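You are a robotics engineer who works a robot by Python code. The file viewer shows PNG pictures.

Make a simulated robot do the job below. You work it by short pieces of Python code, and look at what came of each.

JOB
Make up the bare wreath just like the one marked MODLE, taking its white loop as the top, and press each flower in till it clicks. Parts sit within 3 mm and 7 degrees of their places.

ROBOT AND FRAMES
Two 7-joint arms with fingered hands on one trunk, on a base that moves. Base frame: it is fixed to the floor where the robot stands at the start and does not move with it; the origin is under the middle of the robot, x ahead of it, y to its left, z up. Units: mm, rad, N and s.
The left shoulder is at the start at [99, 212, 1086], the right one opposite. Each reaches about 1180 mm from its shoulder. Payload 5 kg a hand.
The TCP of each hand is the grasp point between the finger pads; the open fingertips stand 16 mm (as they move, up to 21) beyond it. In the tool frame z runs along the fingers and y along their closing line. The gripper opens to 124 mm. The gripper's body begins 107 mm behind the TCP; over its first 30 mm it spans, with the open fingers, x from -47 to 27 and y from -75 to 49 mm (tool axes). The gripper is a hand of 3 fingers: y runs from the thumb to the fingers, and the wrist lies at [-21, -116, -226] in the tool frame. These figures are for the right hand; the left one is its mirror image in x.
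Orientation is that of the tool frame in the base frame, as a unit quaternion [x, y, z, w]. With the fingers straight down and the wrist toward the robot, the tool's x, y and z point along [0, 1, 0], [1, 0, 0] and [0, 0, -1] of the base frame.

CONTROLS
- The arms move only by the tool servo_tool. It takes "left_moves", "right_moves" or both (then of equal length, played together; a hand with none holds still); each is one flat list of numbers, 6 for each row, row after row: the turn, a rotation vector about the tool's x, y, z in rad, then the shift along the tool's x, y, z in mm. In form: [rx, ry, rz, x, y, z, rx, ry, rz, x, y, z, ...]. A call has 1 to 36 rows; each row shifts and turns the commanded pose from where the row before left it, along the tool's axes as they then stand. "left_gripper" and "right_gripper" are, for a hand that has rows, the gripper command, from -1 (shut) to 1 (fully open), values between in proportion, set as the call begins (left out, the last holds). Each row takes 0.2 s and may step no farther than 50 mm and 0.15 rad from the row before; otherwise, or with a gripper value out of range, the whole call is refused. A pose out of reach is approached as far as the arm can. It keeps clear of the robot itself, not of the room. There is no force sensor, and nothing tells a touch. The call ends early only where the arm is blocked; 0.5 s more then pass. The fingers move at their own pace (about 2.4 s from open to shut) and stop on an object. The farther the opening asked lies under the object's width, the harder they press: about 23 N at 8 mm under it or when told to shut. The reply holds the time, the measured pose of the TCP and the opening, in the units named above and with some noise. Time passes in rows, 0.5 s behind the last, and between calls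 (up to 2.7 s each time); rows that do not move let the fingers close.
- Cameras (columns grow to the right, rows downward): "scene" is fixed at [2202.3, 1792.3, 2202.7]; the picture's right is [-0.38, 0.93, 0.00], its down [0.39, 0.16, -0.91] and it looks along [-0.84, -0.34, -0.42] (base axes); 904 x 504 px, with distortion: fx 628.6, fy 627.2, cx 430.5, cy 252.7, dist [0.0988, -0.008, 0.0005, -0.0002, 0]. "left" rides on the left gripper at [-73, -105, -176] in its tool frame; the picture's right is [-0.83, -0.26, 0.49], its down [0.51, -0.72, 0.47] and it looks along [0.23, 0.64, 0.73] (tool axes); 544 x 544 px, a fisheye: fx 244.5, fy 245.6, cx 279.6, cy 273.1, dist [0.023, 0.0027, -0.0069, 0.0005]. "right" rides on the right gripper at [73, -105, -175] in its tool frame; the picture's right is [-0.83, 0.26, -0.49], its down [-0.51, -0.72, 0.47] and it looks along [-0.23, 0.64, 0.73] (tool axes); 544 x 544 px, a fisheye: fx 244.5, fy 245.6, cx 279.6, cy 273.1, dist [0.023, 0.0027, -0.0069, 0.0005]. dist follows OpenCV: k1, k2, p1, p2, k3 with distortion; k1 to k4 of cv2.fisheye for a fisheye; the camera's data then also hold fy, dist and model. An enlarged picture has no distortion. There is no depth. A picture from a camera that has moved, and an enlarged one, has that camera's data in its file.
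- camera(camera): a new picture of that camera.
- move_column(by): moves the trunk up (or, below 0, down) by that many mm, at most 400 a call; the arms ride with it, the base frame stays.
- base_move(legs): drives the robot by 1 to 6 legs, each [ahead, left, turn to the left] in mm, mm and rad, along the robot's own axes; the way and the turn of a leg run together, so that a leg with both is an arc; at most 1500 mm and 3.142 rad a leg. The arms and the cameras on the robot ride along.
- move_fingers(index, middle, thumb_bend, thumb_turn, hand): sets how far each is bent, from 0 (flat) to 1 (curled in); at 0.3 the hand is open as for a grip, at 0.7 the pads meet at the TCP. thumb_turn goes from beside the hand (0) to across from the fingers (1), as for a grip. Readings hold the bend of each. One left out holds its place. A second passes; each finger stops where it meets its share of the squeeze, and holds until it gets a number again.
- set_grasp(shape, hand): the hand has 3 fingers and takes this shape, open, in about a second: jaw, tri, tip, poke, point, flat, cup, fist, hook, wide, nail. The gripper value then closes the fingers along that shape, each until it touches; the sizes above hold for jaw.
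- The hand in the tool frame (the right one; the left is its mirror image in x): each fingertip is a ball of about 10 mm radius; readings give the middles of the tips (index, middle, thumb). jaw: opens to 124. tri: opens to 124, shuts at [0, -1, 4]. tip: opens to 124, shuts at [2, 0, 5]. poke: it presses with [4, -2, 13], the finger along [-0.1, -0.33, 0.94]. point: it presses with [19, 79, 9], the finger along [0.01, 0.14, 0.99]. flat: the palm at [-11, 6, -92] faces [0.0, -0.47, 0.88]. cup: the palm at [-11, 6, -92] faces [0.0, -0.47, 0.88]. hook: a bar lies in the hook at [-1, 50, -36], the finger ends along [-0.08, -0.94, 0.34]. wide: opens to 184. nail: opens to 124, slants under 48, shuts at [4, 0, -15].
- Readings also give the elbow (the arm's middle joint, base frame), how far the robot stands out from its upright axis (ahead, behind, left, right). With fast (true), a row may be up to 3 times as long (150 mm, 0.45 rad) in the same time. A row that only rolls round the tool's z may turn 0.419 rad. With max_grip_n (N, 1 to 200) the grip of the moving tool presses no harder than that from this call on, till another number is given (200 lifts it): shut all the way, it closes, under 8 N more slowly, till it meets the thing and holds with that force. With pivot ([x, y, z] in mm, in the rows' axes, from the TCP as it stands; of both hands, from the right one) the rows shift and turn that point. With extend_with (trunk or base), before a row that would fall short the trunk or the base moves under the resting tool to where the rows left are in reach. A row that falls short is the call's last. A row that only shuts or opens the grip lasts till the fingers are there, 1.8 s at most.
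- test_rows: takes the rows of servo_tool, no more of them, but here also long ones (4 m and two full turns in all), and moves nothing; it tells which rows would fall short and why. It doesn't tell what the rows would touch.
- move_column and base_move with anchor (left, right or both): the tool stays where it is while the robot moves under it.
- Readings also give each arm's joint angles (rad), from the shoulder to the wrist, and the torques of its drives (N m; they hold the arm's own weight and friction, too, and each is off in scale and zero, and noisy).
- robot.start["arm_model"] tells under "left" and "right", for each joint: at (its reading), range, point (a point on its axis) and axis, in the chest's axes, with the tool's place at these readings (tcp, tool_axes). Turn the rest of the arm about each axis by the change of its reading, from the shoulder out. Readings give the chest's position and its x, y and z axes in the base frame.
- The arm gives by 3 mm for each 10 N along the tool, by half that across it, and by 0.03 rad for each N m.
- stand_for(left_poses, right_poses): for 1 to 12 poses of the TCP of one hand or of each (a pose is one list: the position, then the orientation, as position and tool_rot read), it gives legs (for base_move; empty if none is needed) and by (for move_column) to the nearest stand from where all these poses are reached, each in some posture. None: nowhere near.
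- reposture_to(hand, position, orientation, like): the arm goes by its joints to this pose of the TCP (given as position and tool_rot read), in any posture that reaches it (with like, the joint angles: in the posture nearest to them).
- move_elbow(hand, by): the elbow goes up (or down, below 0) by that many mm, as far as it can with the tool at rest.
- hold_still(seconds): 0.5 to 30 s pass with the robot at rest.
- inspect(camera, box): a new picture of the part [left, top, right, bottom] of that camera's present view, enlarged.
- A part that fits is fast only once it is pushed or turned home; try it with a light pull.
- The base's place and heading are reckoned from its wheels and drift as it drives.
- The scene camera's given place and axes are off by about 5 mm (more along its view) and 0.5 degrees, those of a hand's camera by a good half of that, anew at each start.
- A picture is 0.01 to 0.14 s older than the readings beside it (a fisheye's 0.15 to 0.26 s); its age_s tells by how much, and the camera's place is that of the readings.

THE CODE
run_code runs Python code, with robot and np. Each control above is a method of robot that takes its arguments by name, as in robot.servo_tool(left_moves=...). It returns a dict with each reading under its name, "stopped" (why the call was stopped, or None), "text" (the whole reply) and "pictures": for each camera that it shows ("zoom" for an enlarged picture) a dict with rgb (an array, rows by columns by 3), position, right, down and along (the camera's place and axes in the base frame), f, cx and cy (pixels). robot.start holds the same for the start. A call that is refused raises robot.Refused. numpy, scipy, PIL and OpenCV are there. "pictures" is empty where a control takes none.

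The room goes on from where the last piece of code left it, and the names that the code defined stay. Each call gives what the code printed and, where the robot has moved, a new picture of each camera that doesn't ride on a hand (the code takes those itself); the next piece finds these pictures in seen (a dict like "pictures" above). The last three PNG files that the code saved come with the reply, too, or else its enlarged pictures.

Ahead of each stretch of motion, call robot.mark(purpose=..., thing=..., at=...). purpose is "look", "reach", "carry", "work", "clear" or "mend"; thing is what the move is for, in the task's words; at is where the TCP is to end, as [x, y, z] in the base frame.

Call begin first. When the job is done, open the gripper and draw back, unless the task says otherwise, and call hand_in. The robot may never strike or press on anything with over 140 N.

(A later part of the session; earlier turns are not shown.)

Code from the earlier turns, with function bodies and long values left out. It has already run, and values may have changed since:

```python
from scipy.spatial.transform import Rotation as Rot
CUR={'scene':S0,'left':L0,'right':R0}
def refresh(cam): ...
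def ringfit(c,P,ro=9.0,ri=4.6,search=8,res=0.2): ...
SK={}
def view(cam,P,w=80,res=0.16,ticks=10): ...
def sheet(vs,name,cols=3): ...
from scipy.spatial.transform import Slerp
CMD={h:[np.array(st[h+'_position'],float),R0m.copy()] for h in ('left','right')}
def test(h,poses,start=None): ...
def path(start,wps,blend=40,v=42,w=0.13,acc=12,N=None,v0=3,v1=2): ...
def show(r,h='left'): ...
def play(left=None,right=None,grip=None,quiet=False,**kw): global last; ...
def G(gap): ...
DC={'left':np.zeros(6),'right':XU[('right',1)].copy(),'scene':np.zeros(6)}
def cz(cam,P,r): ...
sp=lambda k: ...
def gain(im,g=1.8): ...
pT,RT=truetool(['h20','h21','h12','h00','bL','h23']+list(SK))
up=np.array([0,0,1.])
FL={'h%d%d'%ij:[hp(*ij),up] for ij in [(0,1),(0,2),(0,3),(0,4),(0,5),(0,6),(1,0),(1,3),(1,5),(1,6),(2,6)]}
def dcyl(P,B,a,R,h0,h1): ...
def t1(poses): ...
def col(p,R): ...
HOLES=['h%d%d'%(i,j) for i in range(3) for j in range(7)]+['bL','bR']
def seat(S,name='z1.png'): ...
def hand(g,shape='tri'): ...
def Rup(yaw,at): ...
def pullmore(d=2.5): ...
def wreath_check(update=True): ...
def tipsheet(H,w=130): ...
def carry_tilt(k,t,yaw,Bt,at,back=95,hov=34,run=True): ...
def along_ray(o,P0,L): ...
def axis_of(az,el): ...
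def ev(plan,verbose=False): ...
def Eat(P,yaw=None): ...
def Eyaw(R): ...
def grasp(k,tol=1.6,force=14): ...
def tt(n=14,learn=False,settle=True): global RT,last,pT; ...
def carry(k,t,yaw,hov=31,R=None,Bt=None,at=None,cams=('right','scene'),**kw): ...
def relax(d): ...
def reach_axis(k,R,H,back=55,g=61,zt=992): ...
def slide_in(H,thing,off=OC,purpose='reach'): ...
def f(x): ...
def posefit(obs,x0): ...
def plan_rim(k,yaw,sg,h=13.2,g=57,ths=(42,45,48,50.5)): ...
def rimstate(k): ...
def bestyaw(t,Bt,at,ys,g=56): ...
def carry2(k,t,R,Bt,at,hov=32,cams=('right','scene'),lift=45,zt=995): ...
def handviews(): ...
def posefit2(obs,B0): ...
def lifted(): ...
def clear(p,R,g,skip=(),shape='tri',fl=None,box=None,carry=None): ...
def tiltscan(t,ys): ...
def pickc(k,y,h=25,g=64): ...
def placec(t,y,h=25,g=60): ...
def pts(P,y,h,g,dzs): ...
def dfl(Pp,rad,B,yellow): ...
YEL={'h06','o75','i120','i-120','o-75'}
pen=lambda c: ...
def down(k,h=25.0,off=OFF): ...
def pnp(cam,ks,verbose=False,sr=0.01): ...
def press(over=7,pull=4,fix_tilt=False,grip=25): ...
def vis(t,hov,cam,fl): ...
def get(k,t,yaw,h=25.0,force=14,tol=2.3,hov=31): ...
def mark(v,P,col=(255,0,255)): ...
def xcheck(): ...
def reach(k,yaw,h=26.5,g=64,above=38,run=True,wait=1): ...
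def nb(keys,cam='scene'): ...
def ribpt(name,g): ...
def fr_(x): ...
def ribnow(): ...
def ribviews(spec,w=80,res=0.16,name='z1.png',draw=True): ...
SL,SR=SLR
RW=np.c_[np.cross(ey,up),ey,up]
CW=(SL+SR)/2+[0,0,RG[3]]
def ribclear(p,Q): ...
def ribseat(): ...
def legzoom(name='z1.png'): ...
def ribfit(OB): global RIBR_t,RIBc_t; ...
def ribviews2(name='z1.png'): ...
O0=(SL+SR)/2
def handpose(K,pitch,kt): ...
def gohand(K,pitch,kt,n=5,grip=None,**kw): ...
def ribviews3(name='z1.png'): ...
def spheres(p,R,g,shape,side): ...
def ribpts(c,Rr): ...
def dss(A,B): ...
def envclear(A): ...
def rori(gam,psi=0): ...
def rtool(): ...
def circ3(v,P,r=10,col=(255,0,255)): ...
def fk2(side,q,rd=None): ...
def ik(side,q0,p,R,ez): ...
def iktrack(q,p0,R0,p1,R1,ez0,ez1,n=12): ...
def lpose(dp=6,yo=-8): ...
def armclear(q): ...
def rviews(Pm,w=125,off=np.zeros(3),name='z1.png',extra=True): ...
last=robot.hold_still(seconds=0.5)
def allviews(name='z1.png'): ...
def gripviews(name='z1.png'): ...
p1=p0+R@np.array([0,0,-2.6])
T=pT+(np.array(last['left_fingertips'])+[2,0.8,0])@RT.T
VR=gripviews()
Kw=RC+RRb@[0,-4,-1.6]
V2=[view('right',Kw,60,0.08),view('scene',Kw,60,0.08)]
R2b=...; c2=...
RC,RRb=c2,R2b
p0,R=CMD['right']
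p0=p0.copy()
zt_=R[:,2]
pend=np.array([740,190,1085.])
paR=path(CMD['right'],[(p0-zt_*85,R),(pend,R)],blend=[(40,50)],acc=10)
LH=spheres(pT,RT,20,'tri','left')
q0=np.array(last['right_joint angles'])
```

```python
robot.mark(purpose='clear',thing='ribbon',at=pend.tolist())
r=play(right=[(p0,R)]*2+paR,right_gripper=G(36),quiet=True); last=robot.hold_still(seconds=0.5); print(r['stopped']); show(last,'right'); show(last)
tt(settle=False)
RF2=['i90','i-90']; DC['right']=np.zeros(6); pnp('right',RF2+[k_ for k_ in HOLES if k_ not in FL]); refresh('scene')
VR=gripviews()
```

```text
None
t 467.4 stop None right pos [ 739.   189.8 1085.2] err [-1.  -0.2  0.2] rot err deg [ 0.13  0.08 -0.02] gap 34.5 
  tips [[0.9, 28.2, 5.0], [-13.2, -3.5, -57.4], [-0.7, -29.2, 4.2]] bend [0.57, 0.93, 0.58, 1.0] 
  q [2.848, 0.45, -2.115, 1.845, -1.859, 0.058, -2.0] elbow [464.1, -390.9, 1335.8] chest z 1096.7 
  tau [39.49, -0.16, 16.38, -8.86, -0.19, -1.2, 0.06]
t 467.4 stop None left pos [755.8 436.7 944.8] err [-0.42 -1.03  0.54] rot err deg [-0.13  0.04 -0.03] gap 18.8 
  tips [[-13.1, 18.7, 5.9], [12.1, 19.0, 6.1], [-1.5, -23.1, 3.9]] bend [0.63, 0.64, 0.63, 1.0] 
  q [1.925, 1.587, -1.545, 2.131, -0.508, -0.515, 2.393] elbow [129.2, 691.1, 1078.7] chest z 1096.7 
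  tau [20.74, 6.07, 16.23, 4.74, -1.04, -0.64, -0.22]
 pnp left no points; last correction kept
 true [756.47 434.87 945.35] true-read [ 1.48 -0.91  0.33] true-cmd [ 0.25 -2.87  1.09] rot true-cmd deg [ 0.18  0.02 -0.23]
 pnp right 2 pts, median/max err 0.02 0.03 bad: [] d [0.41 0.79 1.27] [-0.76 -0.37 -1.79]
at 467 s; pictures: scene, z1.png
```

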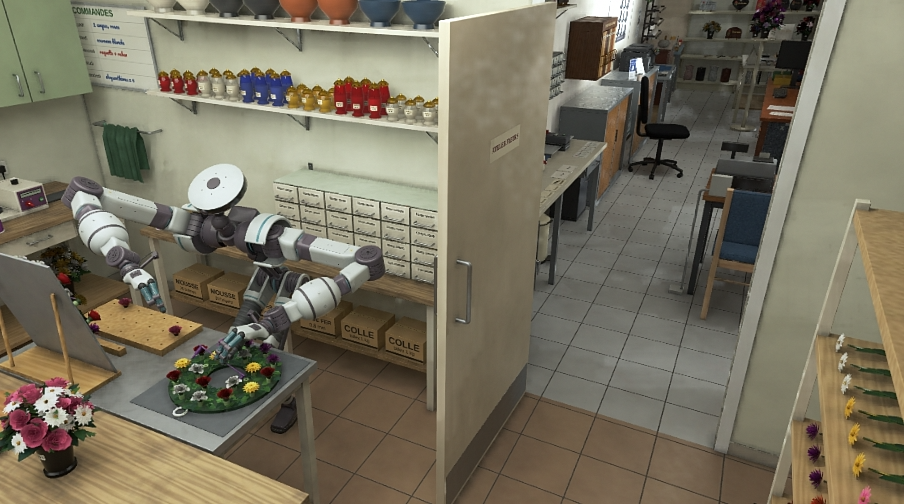

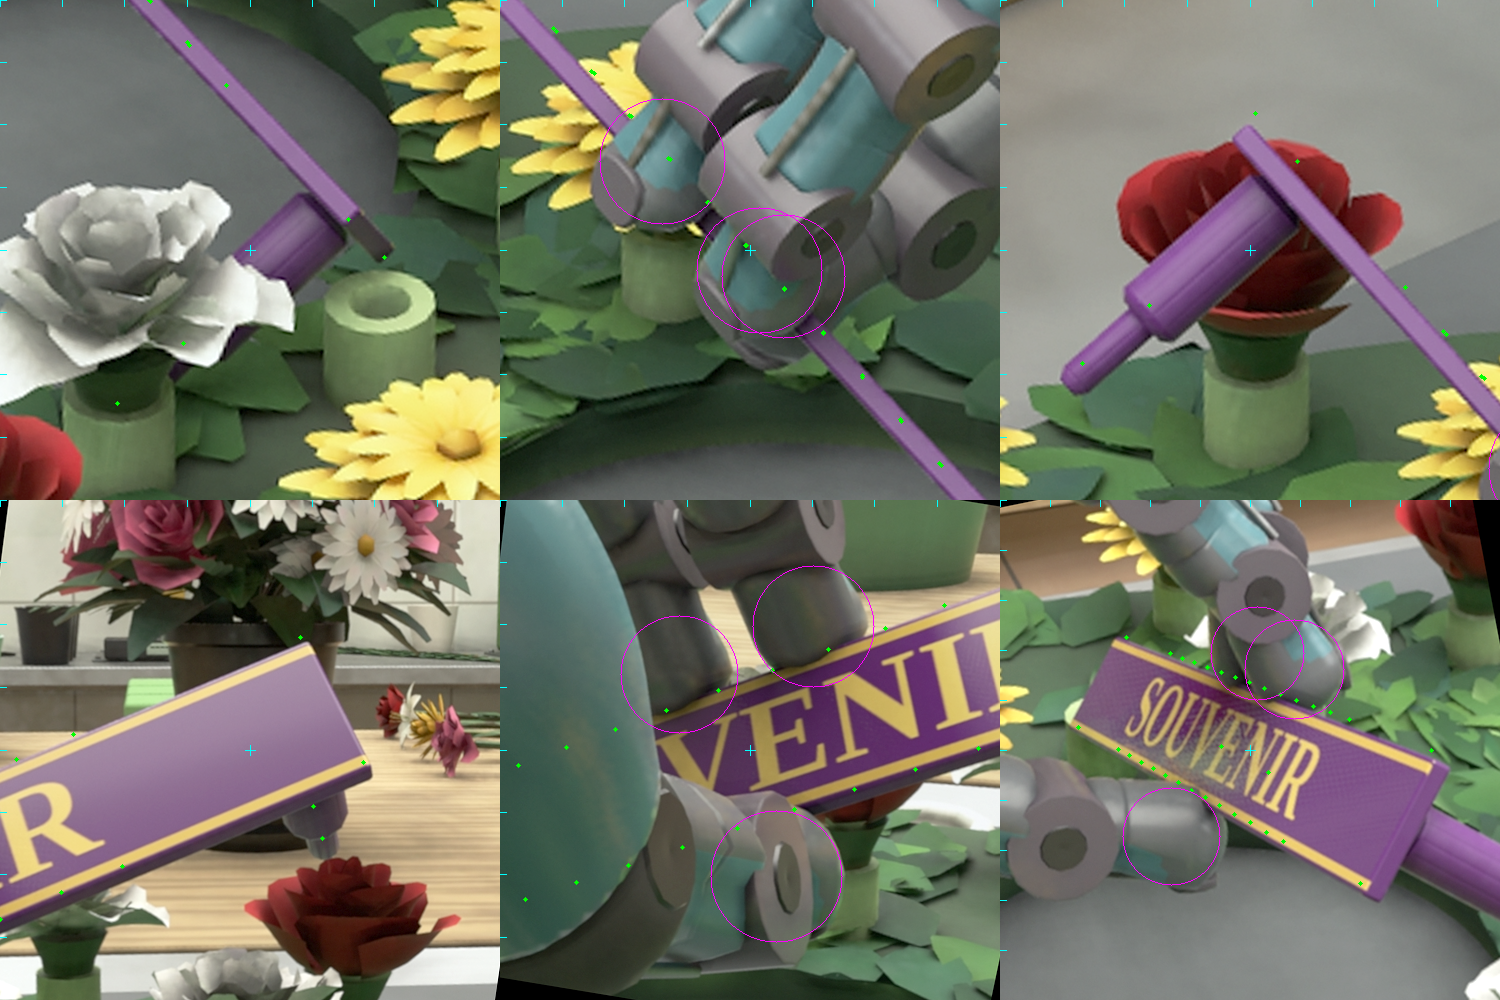

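```python
RIBc_t=(RC-pT)@RT; RIBR_t=RT.T@RRb
RC,RRb=ribfit([(VR[0],(358,212),'fl'),(VR[0],(392,250),'nl'),(VR[2],(246,127),'fr'),(VR[2],(77,377),'tipR'),(VR[2],(145,319),'legR'),(VR[3],(308,142),'fr'),(VR[3],(371,270),'nr'),(VR[5],(115,141),'fl'),(VR[5],(66,215),'nl'),(VR[5],(441,262),'fr'),(VR[5],(372,396),'nr')])
for k_,S0 in (('i-90',SL),('i90',SR)):
    Q,s_=ringfit(cz('scene',S0,25),S0,search=6); print(k_,Q-S0,s_)
def ribenv(c,Rr):
    P,rad=ribpts(c,Rr); o=[(float((dcyl(P,B_,a_,24,10,22 if k_ in YEL else 33)-rad).min()),k_) for k_,(B_,a_) in FL.items()]
    o+=[(float((dcyl(P,sp(k_),up,9,-18,0 if k_ in('i90','i-90') else 10)-rad).min()),'s'+k_) for k_ in SK]+[(float((P[:,2]-rad).min()-872.8),'foam')]
    m=min(o); return round(m[0],1),m[1]
print(ribenv(RC,RRb))
RP=RW@RIBR_t.T; PP=CW-RP@RIBc_t; sl=Slerp([0,1],Rot.from_matrix([RT,RP]))
W_=lambda d:pT+RW@np.array(d,float)
wps=[(W_((-5,-13,3)),RT),(W_((-7,-26,14)),RT),(W_((-6,-26,48)),sl(0.12).as_matrix()),(PP+RW@[0,-6,58],sl(0.8).as_matrix()),(PP+[0,0,48],RP),(PP+[0,0,27],RP)]
pa=path([pT,RT],wps,blend=[(5,5),(6,10),(12,10),(8,4),(4,8)],v=16,w=0.11,acc=4,v0=2)
print(len(pa))
for p,Q in pa: A=spheres(p,Q,20,'tri','left'); print(((p-O0)@RW).round(0),ribenv(p+Q@RIBc_t,Q@RIBR_t),envclear(A),dss(A,spheres(*rtool(),36,'tip','right'))[0])
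```

```text
shift [-0.49 -0.41 -0.38] turn deg [0.96 1.15 0.65] res [0.5  0.89 0.67 0.22 0.3  1.04 0.53 1.63 2.33 0.23 0.76]
in tool [ 6.25 -0.05  5.  ] [ 0.88  0.84 -0.58]
tipL-socket [ 32.99 -23.3  -12.71] tipR-socket [ 40.67 -10.62  56.35]
ribbon turn vs seated, in seated axes (x roll-along, y, z) deg [-19.6  -50.8   11.79] centre-seated [ 1.28 -3.51 16.31]
i-90 [0.03 0.31 0.  ] 79.30393097623747
i90 [-0.   -0.03  0.  ] 102.71053313778133
(2.4, 'foam')
17
[ -4. -12.  55.] (3.3, 'foam') (10.4, 'i180') 225.7
[ -7. -19.  57.] (5.0, 'foam') (12.1, 'i180') 219.0
[ -9. -28.  63.] (11.1, 'foam') (18.3, 'i180') 208.5
[ -9. -34.  76.] (14.2, 'i-60') (32.5, 'i120') 197.6
[ -9. -34.  92.] (14.4, 'i-60') (46.7, 'i120') 191.0
[ -7. -31. 100.] (12.2, 'i-60') (55.9, 'i120') 189.4
[ -6. -28. 100.] (11.5, 'i-60') (58.7, 'i120') 188.5
[ -5. -25. 100.] (11.0, 'i-60') (61.0, 'i120') 189.0
[ -4. -22.  99.] (11.1, 'i-60') (63.3, 'i120') 187.7
[ -2. -18.  98.] (12.1, 'i-60') (65.3, 'i180') 186.5
[ -1. -15.  97.] (14.3, 'i-60') (64.5, 'i60') 185.3
[ -0. -11.  94.] (16.7, 'i-60') (61.6, 'i60') 182.3
[-0. -8. 89.] (19.2, 'i60') (57.4, 'i60') 173.6
[-0. -6. 83.] (21.6, 'i60') (52.6, 'i60') 166.9
[-0. -6. 74.] (19.2, 'si-90') (46.9, 'i60') 165.8
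[-0. -6. 68.] (13.3, 'si-90') (43.0, 'i0') 165.2
[-0. -6. 65.] (10.0, 'si-90') (40.4, 'i0') 164.9
at 467 s; pictures: 4477_zoom.png, 4478_zoom.png
```

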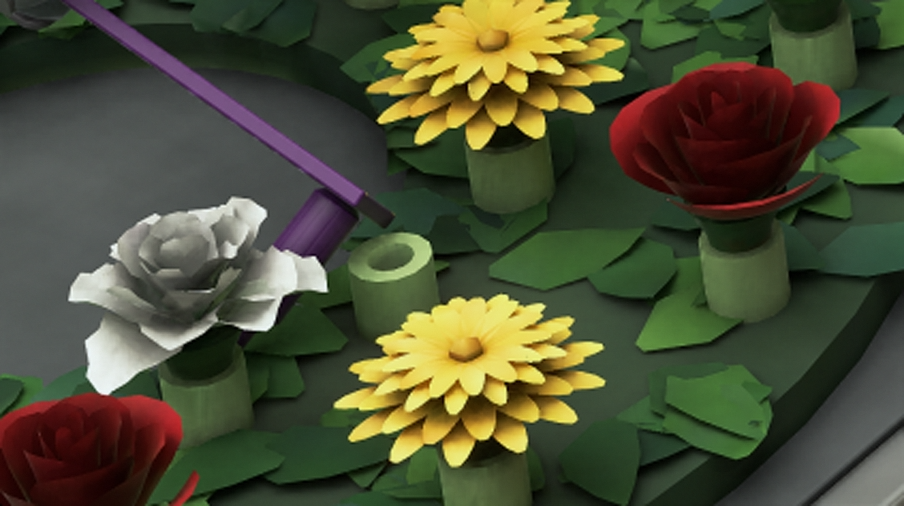

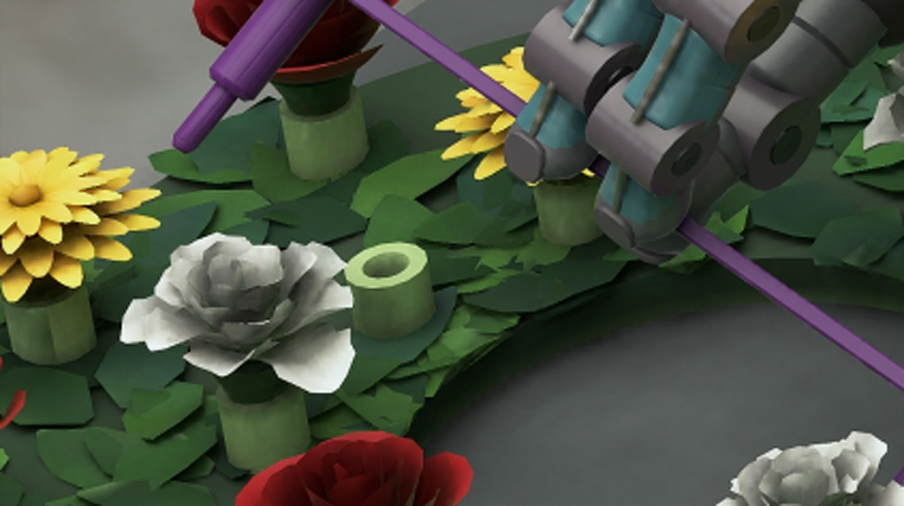

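```python
wps[-1]=(PP+[0,0,30],RP)
pa=path([pT,RT],wps,blend=[(5,5),(6,10),(12,10),(8,4),(4,8)],v=16,w=0.11,acc=4,v0=2)
Ecur=pT-CMD['left'][0]; dRc=CMD['left'][1]@RT.T; pc=[(p-Ecur,dRc@Q) for p,Q in pa]; tx=t1(pc); print(tx)
if 'every' in tx:
    robot.mark(purpose='mend',thing='ribbon',at=PP.tolist())
    r=play(pc+[pc[-1]]); DC['left']=np.array([-0.52,-0.1,1.67,-0.00019,0.00072,0.00422]); tt(); pnp('right',RF2); refresh('scene'); print(last['left_finger_gap'])
    VR=ribviews([('scene',92),('scene',-92),('left',-92),('right',92),('right',-92)],w=90,res=0.18)
```

```text
every row is in reach
t 471.7 stop None left pos [758.6 437.4 959.4] err [-0.28 -2.11  1.57] rot err deg [-0.23  0.24 -0.15] gap 19.7 
  tips [[-12.5, 18.5, 4.9], [12.1, 19.0, 6.1], [0.2, -22.5, 3.2]] bend [0.64, 0.64, 0.63, 1.0] 
  q [2.243, 1.318, -1.41, 1.845, 1.372, -1.154, 0.466] elbow [252.8, 669.7, 1101.0] chest z 1098.6 
  tau [30.11, -2.89, 17.3, 2.65, -0.81, 1.25, 0.1]
 pnp left 1 pts, median/max err 0.01 0.01 bad: [] d [ 0.29 -0.45  1.4 ] [0.1  1.54 3.98]
 true [759.83 437.01 957.64] true-read [ 1.11 -0.41 -1.  ] true-cmd [ 0.95 -2.5  -0.18] rot true-cmd deg [ 0.02  0.35 -0.4 ]
 pnp right 1 pts, median/max err 0.00 0.00 bad: [] d [0.47 0.83 1.28] [-0.82 -0.27 -1.84]
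19.7
at 472 s; pictures: scene, z1.png
```

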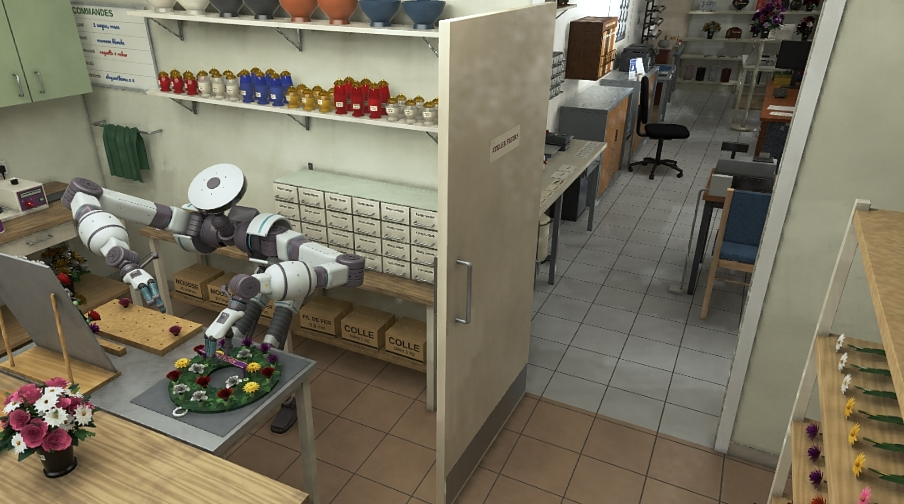

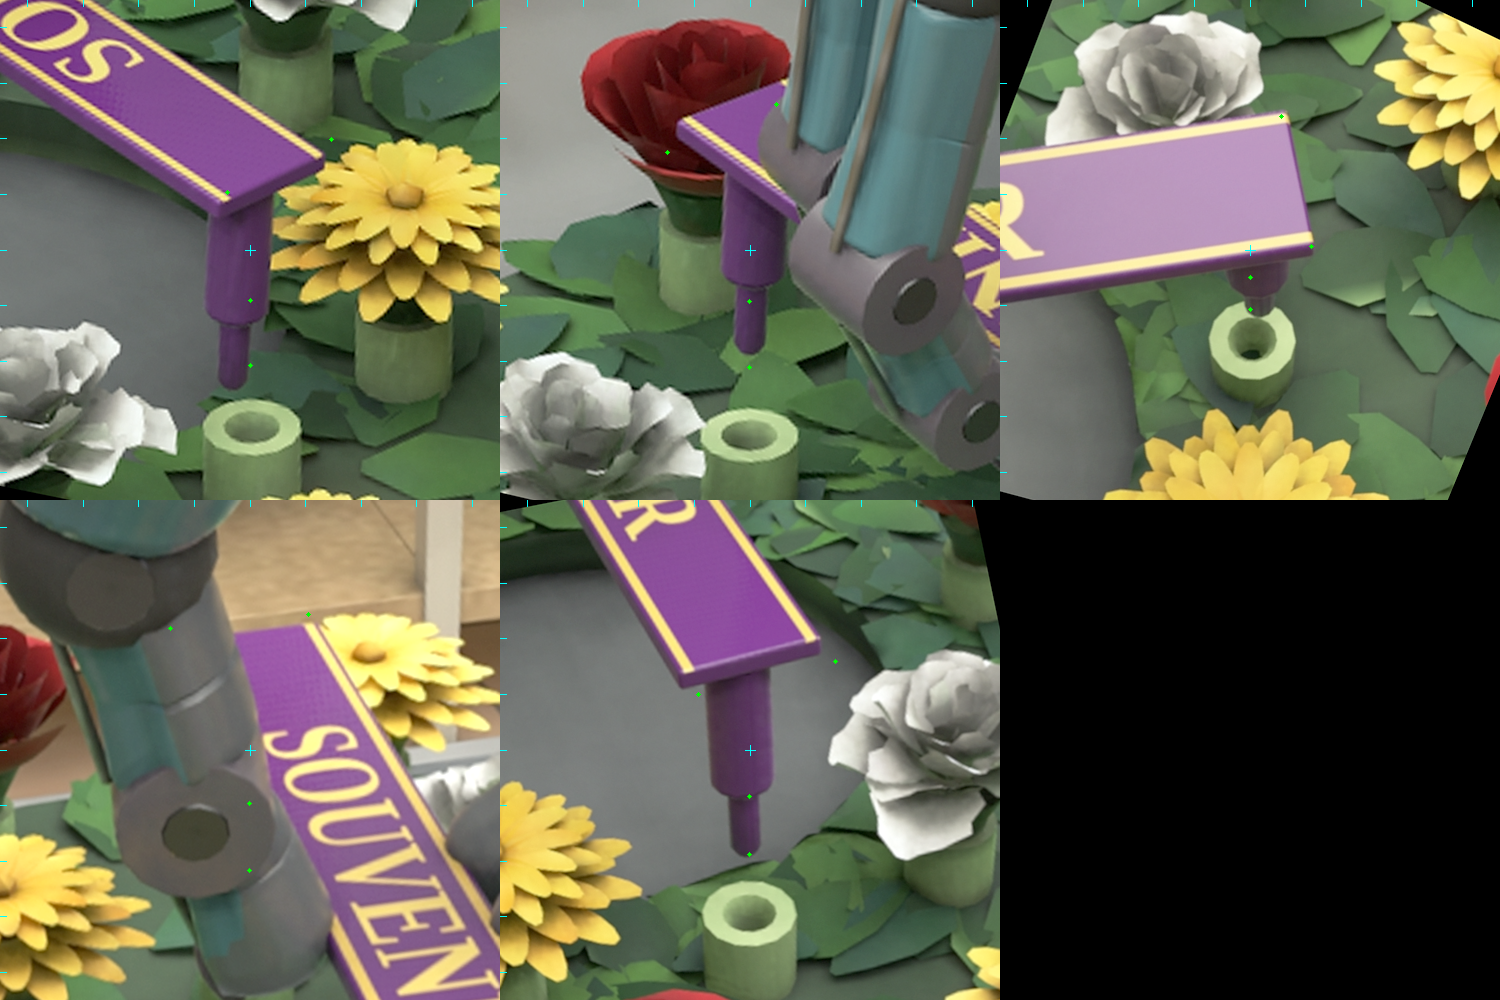

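```python
c,Rr=ribfit([(VR[0],(216,207),'fl'),(VR[0],(323,155),'nl'),(VR[0],(233,375),'tipL'),(VR[0],(236,311),'legL'),(VR[1],(178,122),'fr'),(VR[1],(250,340),'tipR'),(VR[1],(252,276),'legR'),(VR[2],(288,113),'fr'),(VR[2],(313,243),'nr'),(VR[2],(260,305),'tipR'),(VR[3],(321,122),'fl'),(VR[4],(180,176),'nr'),(VR[4],(319,137),'fr'),(VR[4],(244,283),'legR'),(VR[4],(246,342),'tipR')])
print('rot needed deg',np.degrees(Rot.from_matrix(RW@Rr.T).as_rotvec()),'centre',CW-c)
```

```text
shift [-0.2   0.12  1.35] turn deg [-2.14 -1.08 -1.34] res [0.39 0.05 0.28 0.28 0.1  0.12 0.43 0.45 0.66 0.2  0.2  0.45 0.79 0.22 0.15]
in tool [ 6.33 -0.25  3.65] [-0.4  -1.18  0.77]
tipL-socket [ 3.53 -1.68 12.42] tipR-socket [-1.37 -1.17 19.48]
ribbon turn vs seated, in seated axes (x roll-along, y, z) deg [-2.21 -0.97 -1.51] centre-seated [ 0.44  0.52 30.06]
rot needed deg [2.29 0.75 1.51] centre [ -0.49  -0.47 -30.06]
at 472 s; pictures: none, as the robot has not moved
```

```python
p0,R=CMD['left']; p0=p0.copy(); dR=RW@Rr.T; sl=Slerp([0,1],Rot.from_matrix([R,dR@R]))
d=(CW+[0,0,20.5]+dR@(pT-c))-pT
robot.mark(purpose='carry',thing='ribbon',at=(p0+d-[0,0,20]).tolist())
r=play([(p0+d*[a_,a_,b_],sl(a_).as_matrix()) for a_,b_ in ((0.5,0.1),(0.95,0.4),(1,0.8),(1,1))]); tt(); pnp('right',RF2); refresh('scene')
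VR=ribviews([('scene',92),('scene',-92),('left',-92),('right',92),('right',-92)],w=90,res=0.18)
```

```text
t 473.3 stop None left pos [758.1 436.2 949.6] err [-0.51 -2.68  1.58] rot err deg [-0.23  0.19  0.06] gap 19.7 
  tips [[-12.5, 18.5, 4.9], [12.1, 19.0, 6.1], [0.2, -22.5, 3.2]] bend [0.64, 0.64, 0.63, 1.0] 
  q [2.236, 1.307, -1.419, 1.861, 1.316, -1.183, 0.511] elbow [256.8, 662.2, 1095.1] chest z 1098.6 
  tau [30.7, -1.6, 17.89, 2.81, -1.12, 1.38, 0.16]
 pnp left 1 pts, median/max err 0.01 0.01 bad: [] d [-0.2   0.23  1.53] [-0.47  1.05  4.28]
 true [758.6  436.38 948.91] true-read [ 0.83  0.62 -1.17] true-cmd [-0.   -2.5   0.89] rot true-cmd deg [-0.16  0.31 -0.27]
 pnp right 1 pts, median/max err 0.00 0.00 bad: [] d [0.44 0.8  1.28] [-0.76 -0.31 -1.81]
at 474 s; pictures: scene, z1.png
```

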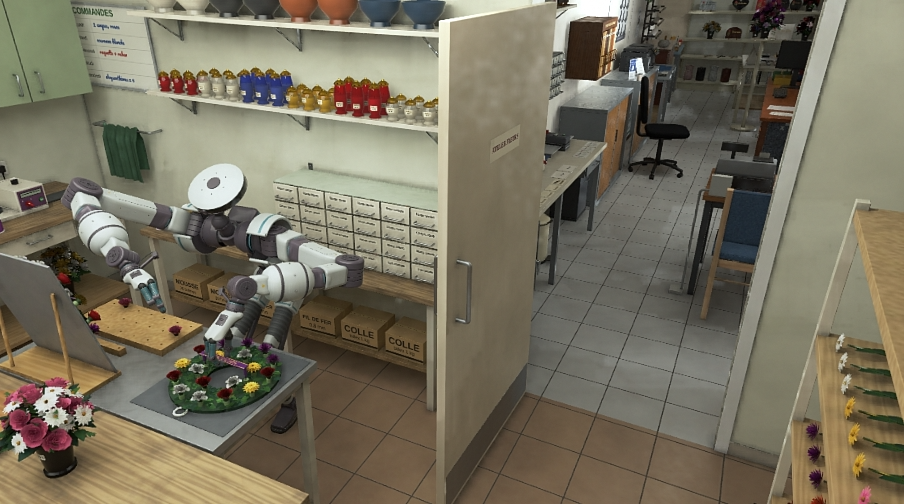

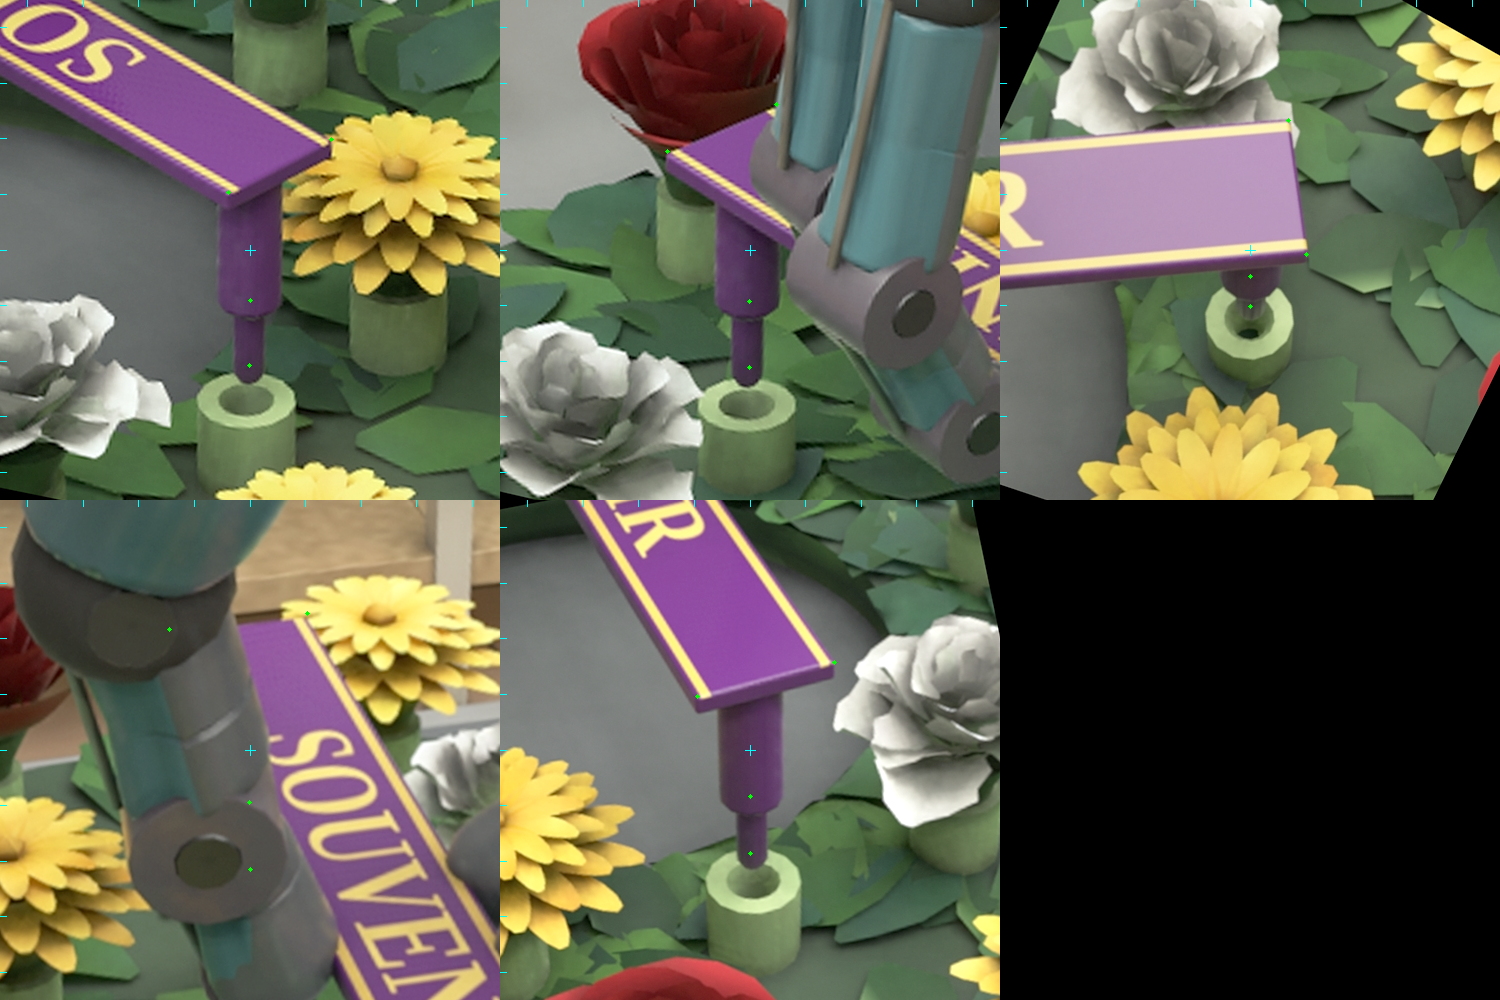

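```python
c,Rr=ribnow(); h=c[2]-CW[2]; print(h, (c-CW)@RW)
p0,R=CMD['left']; p0=p0.copy(); tau0=np.array(last['left_joint torques']); zr=last['left_position'][2]
robot.mark(purpose='carry',thing='ribbon',at=(p0-[0,0,h]).tolist())
r=play([(p0+[0.3,0.3,z-h],R) for z in (h-3,13,7.5,3.5,1.2,0.8)]); last=robot.hold_still(seconds=0.5); refresh('scene'); refresh('right')
print('hand above seated',last['left_position'][2]-(zr-h),'dtau',np.array(last['left_joint torques'])-tau0,last['left_finger_gap'])
Z0=legzoom()
```

```text
21.556541876237134 [-0.96 -0.11 21.56]
t 475.4 stop None left pos [759.8 437.2 928.8] err [ 0.89 -1.98  1.53] rot err deg [-0.23  0.19 -0.1 ] gap 19.7 
  tips [[-13.2, 17.5, 4.9], [12.1, 19.0, 6.1], [-0.1, -21.9, 4.2]] bend [0.64, 0.64, 0.63, 1.0] 
  q [2.203, 1.312, -1.424, 1.868, 1.295, -1.148, 0.518] elbow [255.0, 663.8, 1088.9] chest z 1098.7 
  tau [28.45, -1.54, 16.56, 2.83, -1.01, 0.73, 0.03]
hand above seated 0.6565418762370427 dtau [-1.72  0.34 -1.09 -0.03  0.29 -0.46 -0.17] 19.7
at 476 s; pictures: scene, z1.png
```

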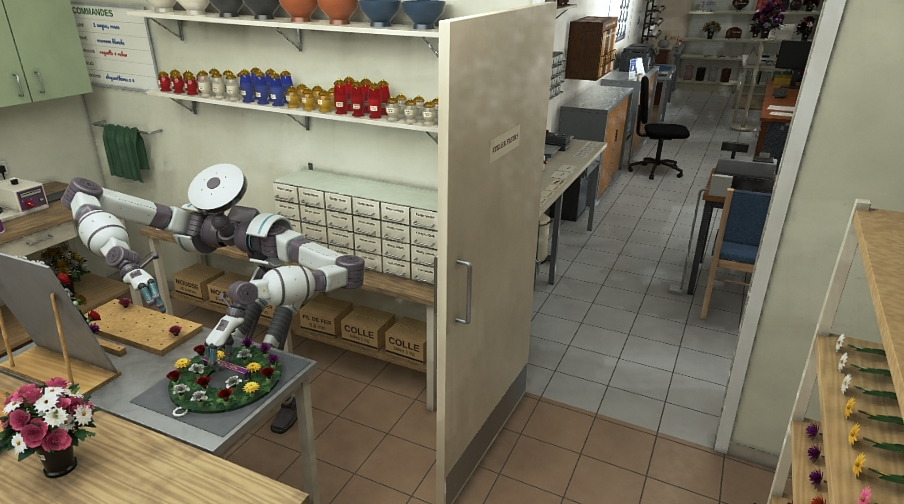

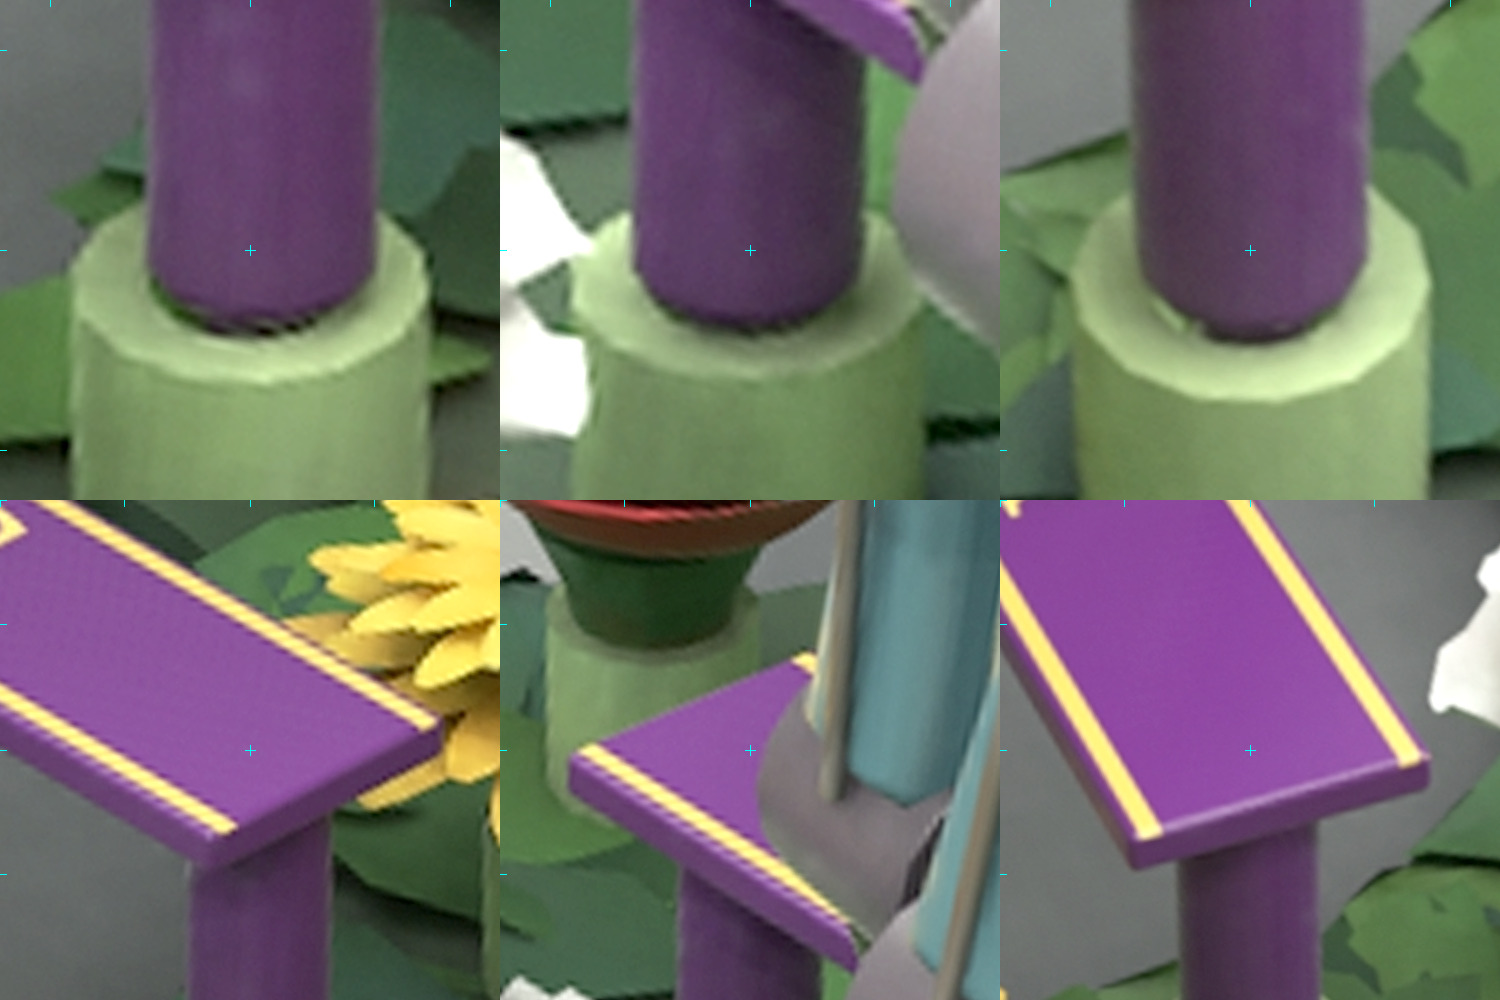

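```python
import inspect as _i
print(CMD['left'])
print(O0,RW,CW,SL,SR)
print(tt())
refresh('scene');refresh('right');refresh('left');legzoom()
```

```text
[array([758.91, 439.18, 927.27]), array([[ 0.08,  1.  ,  0.  ],
       [ 1.  , -0.08,  0.02],
       [ 0.02, -0.  , -1.  ]])]
[759.83 442.78 890.84] [[ 1.   0.1  0. ]
 [-0.1  1.   0. ]
 [ 0.   0.   1. ]] [759.83 442.78 923.82] [768.92 534.33 890.84] [750.74 351.23 890.84]
 pnp left no points; last correction kept
 true [759.14 438.71 928.42] true-read [ 0.83  0.62 -1.17] true-cmd [ 0.23 -0.48  1.16] rot true-cmd deg [-0.12  0.28 -0.22]
(array([759.14, 438.71, 928.42]), array([[ 0.08,  1.  , -0.  ],
       [ 1.  , -0.08,  0.02],
       [ 0.02, -0.01, -1.  ]]))
at 476 s; pictures: scene, z1.png
```

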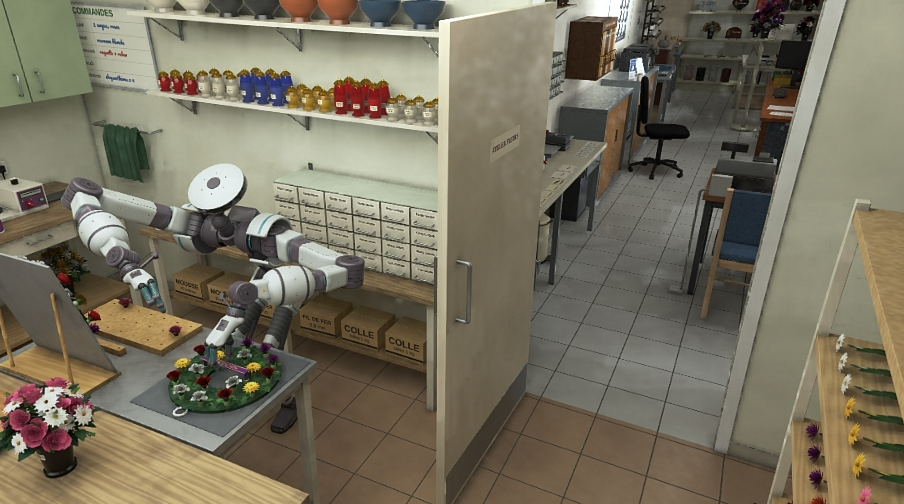

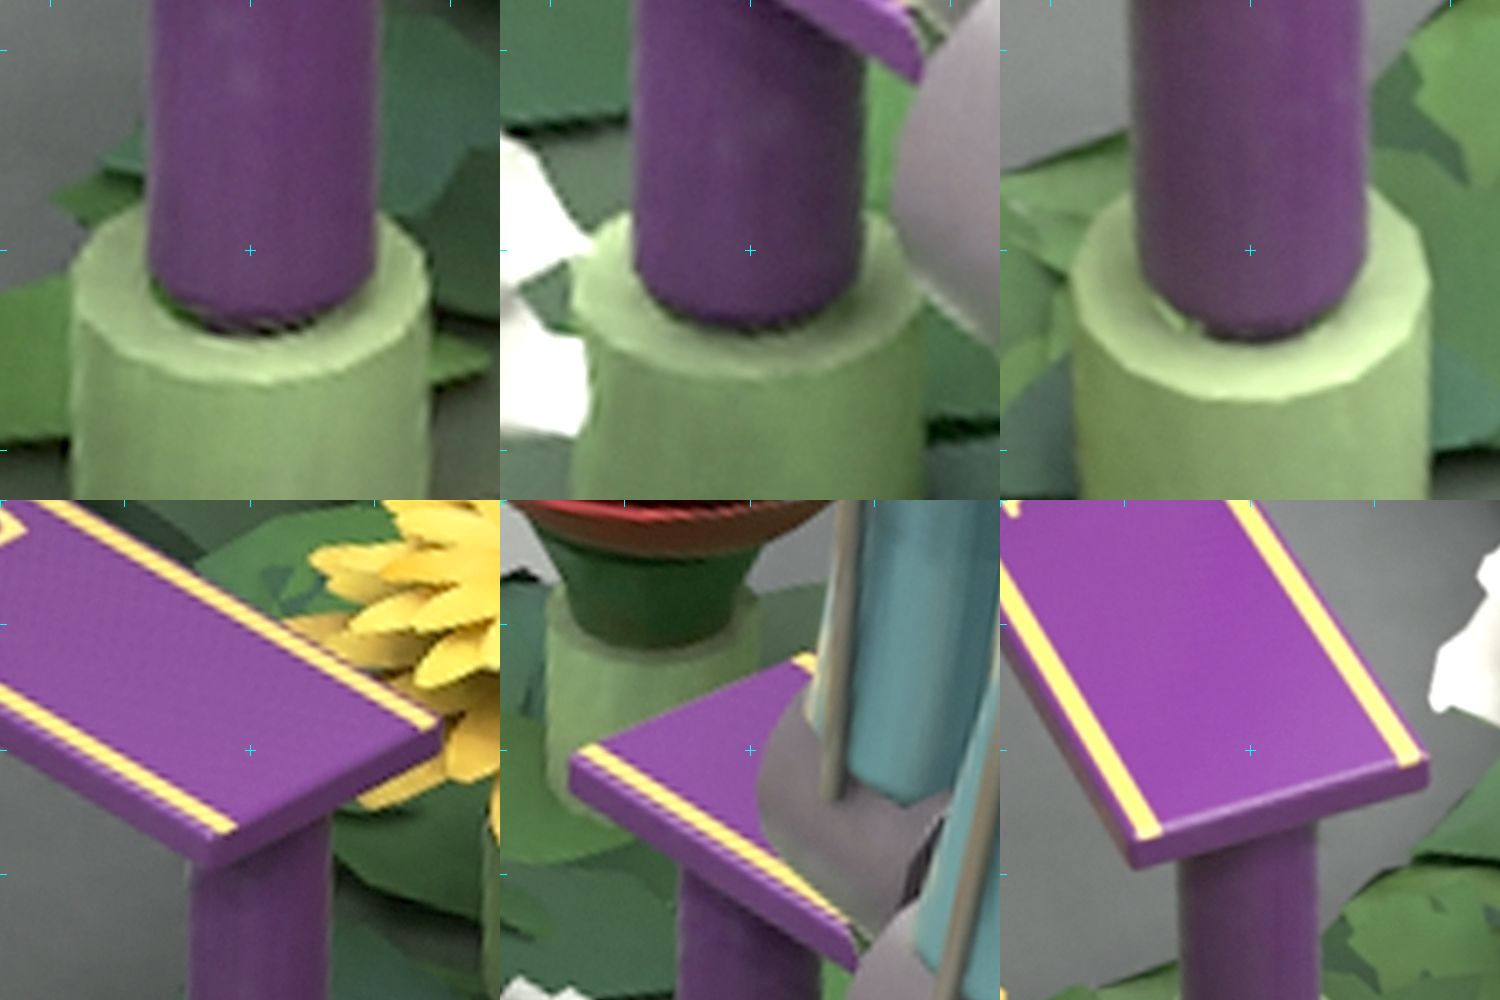

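```python
ribseat()
print(hand(0,'tri')[:12])
R0=CMD['left'][1]
for nm,yy in(('R',-80),('R',-88),('L',90),('L',80),('M',0)):
    for z in (940,930):
        p=O0+RW@np.array([0,yy,0]); p[2]=z
        print(nm,yy,z,envclear(spheres(p,R0,0,'tri','left')))
print(last['text'][:1500])
from PIL import Image
Image.fromarray(CUR['left']['rgb']).resize((1088,1088),Image.BICUBIC).save('z2.png')
```

```text
[[-12.8  10.    5.   10.5]
 [-12.8  20.   -1.   10.5]
 [-12.8  29.   -8.   11. ]
 [-12.8  31.  -25.   11. ]
 [-12.8  32.  -42.   13. ]
 [-12.8  39.  -62.   13. ]
 [-12.8  48.  -85.   15. ]
 [ 12.8  10.    5.   10.5]
 [ 12.8  20.   -1.   10.5]
 [ 12.8  29.   -8.   11. ]
 [ 12.8  31.  -25.   11. ]
 [ 12.8  32.  -42.   13. ]]
R -80 940 (6.9, 'i60')
R -80 930 (-2.5, 'i60')
R -88 940 (7.3, 'i60')
R -88 930 (-2.1, 'i60')
L 90 940 (6.3, 'i-60')
L 90 930 (-3.1, 'i-60')
L 80 940 (7.4, 'i-60')
L 80 930 (-1.5, 'i-60')
M 0 940 (37.3, 'i0')
M 0 930 (33.2, 'i0')
time_s: 476.4
left_position: [759.7, 437.1, 928.8]
left_tool_rot: [0.735, 0.678, 0.005, -0.007]
left_finger_gap: 19.7
left_shape: tri
left_bend: [0.64, 0.64, 0.63, 1.0]
left_fingertips: [[-12.8, 17.6, 5.1], [12.1, 19.0, 6.1], [-0.1, -21.9, 4.2]]
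left_joint angles: [2.204, 1.312, -1.424, 1.866, 1.297, -1.15, 0.518]
left_joint torques: [29.08, -1.2, 15.39, 2.86, -0.75, 0.86, 0.1]
left_elbow: [255.0, 663.8, 1088.9]
right_position: [739.9, 190.5, 1085.9]
right_tool_rot: [0.317, 0.901, 0.289, -0.059]
right_finger_gap: 34.5
right_shape: tip
right_bend: [0.57, 0.93, 0.58, 1.0]
right_fingertips: [[0.9, 28.2, 5.0], [-13.2, -3.5, -57.4], [-0.7, -29.2, 4.2]]
right_joint angles: [2.838, 0.456, -2.105, 1.845, -1.836, 0.068, -2.03]
right_joint torques: [39.65, 0.02, 16.9, -8.66, -0.22, -1.22, 0.08]
right_elbow: [467.0, -395.5, 1334.6]
trunk travel left (down, up): [-275.0, 289.0]
robot x, y, heading: [3.7, 3.7, -0.001]
stands out: [830.0, 297.0, 746.0, 482.0]
chest position: [82.9, 0.9, 1098.7]
chest axes: [[0.8073, 0.0001, -0.5901], [0.0, 1.0, 0.0001], [0.5901, -0.0001, 0.8073]]
at 476 s; pictures: z1.png, z2.png
```

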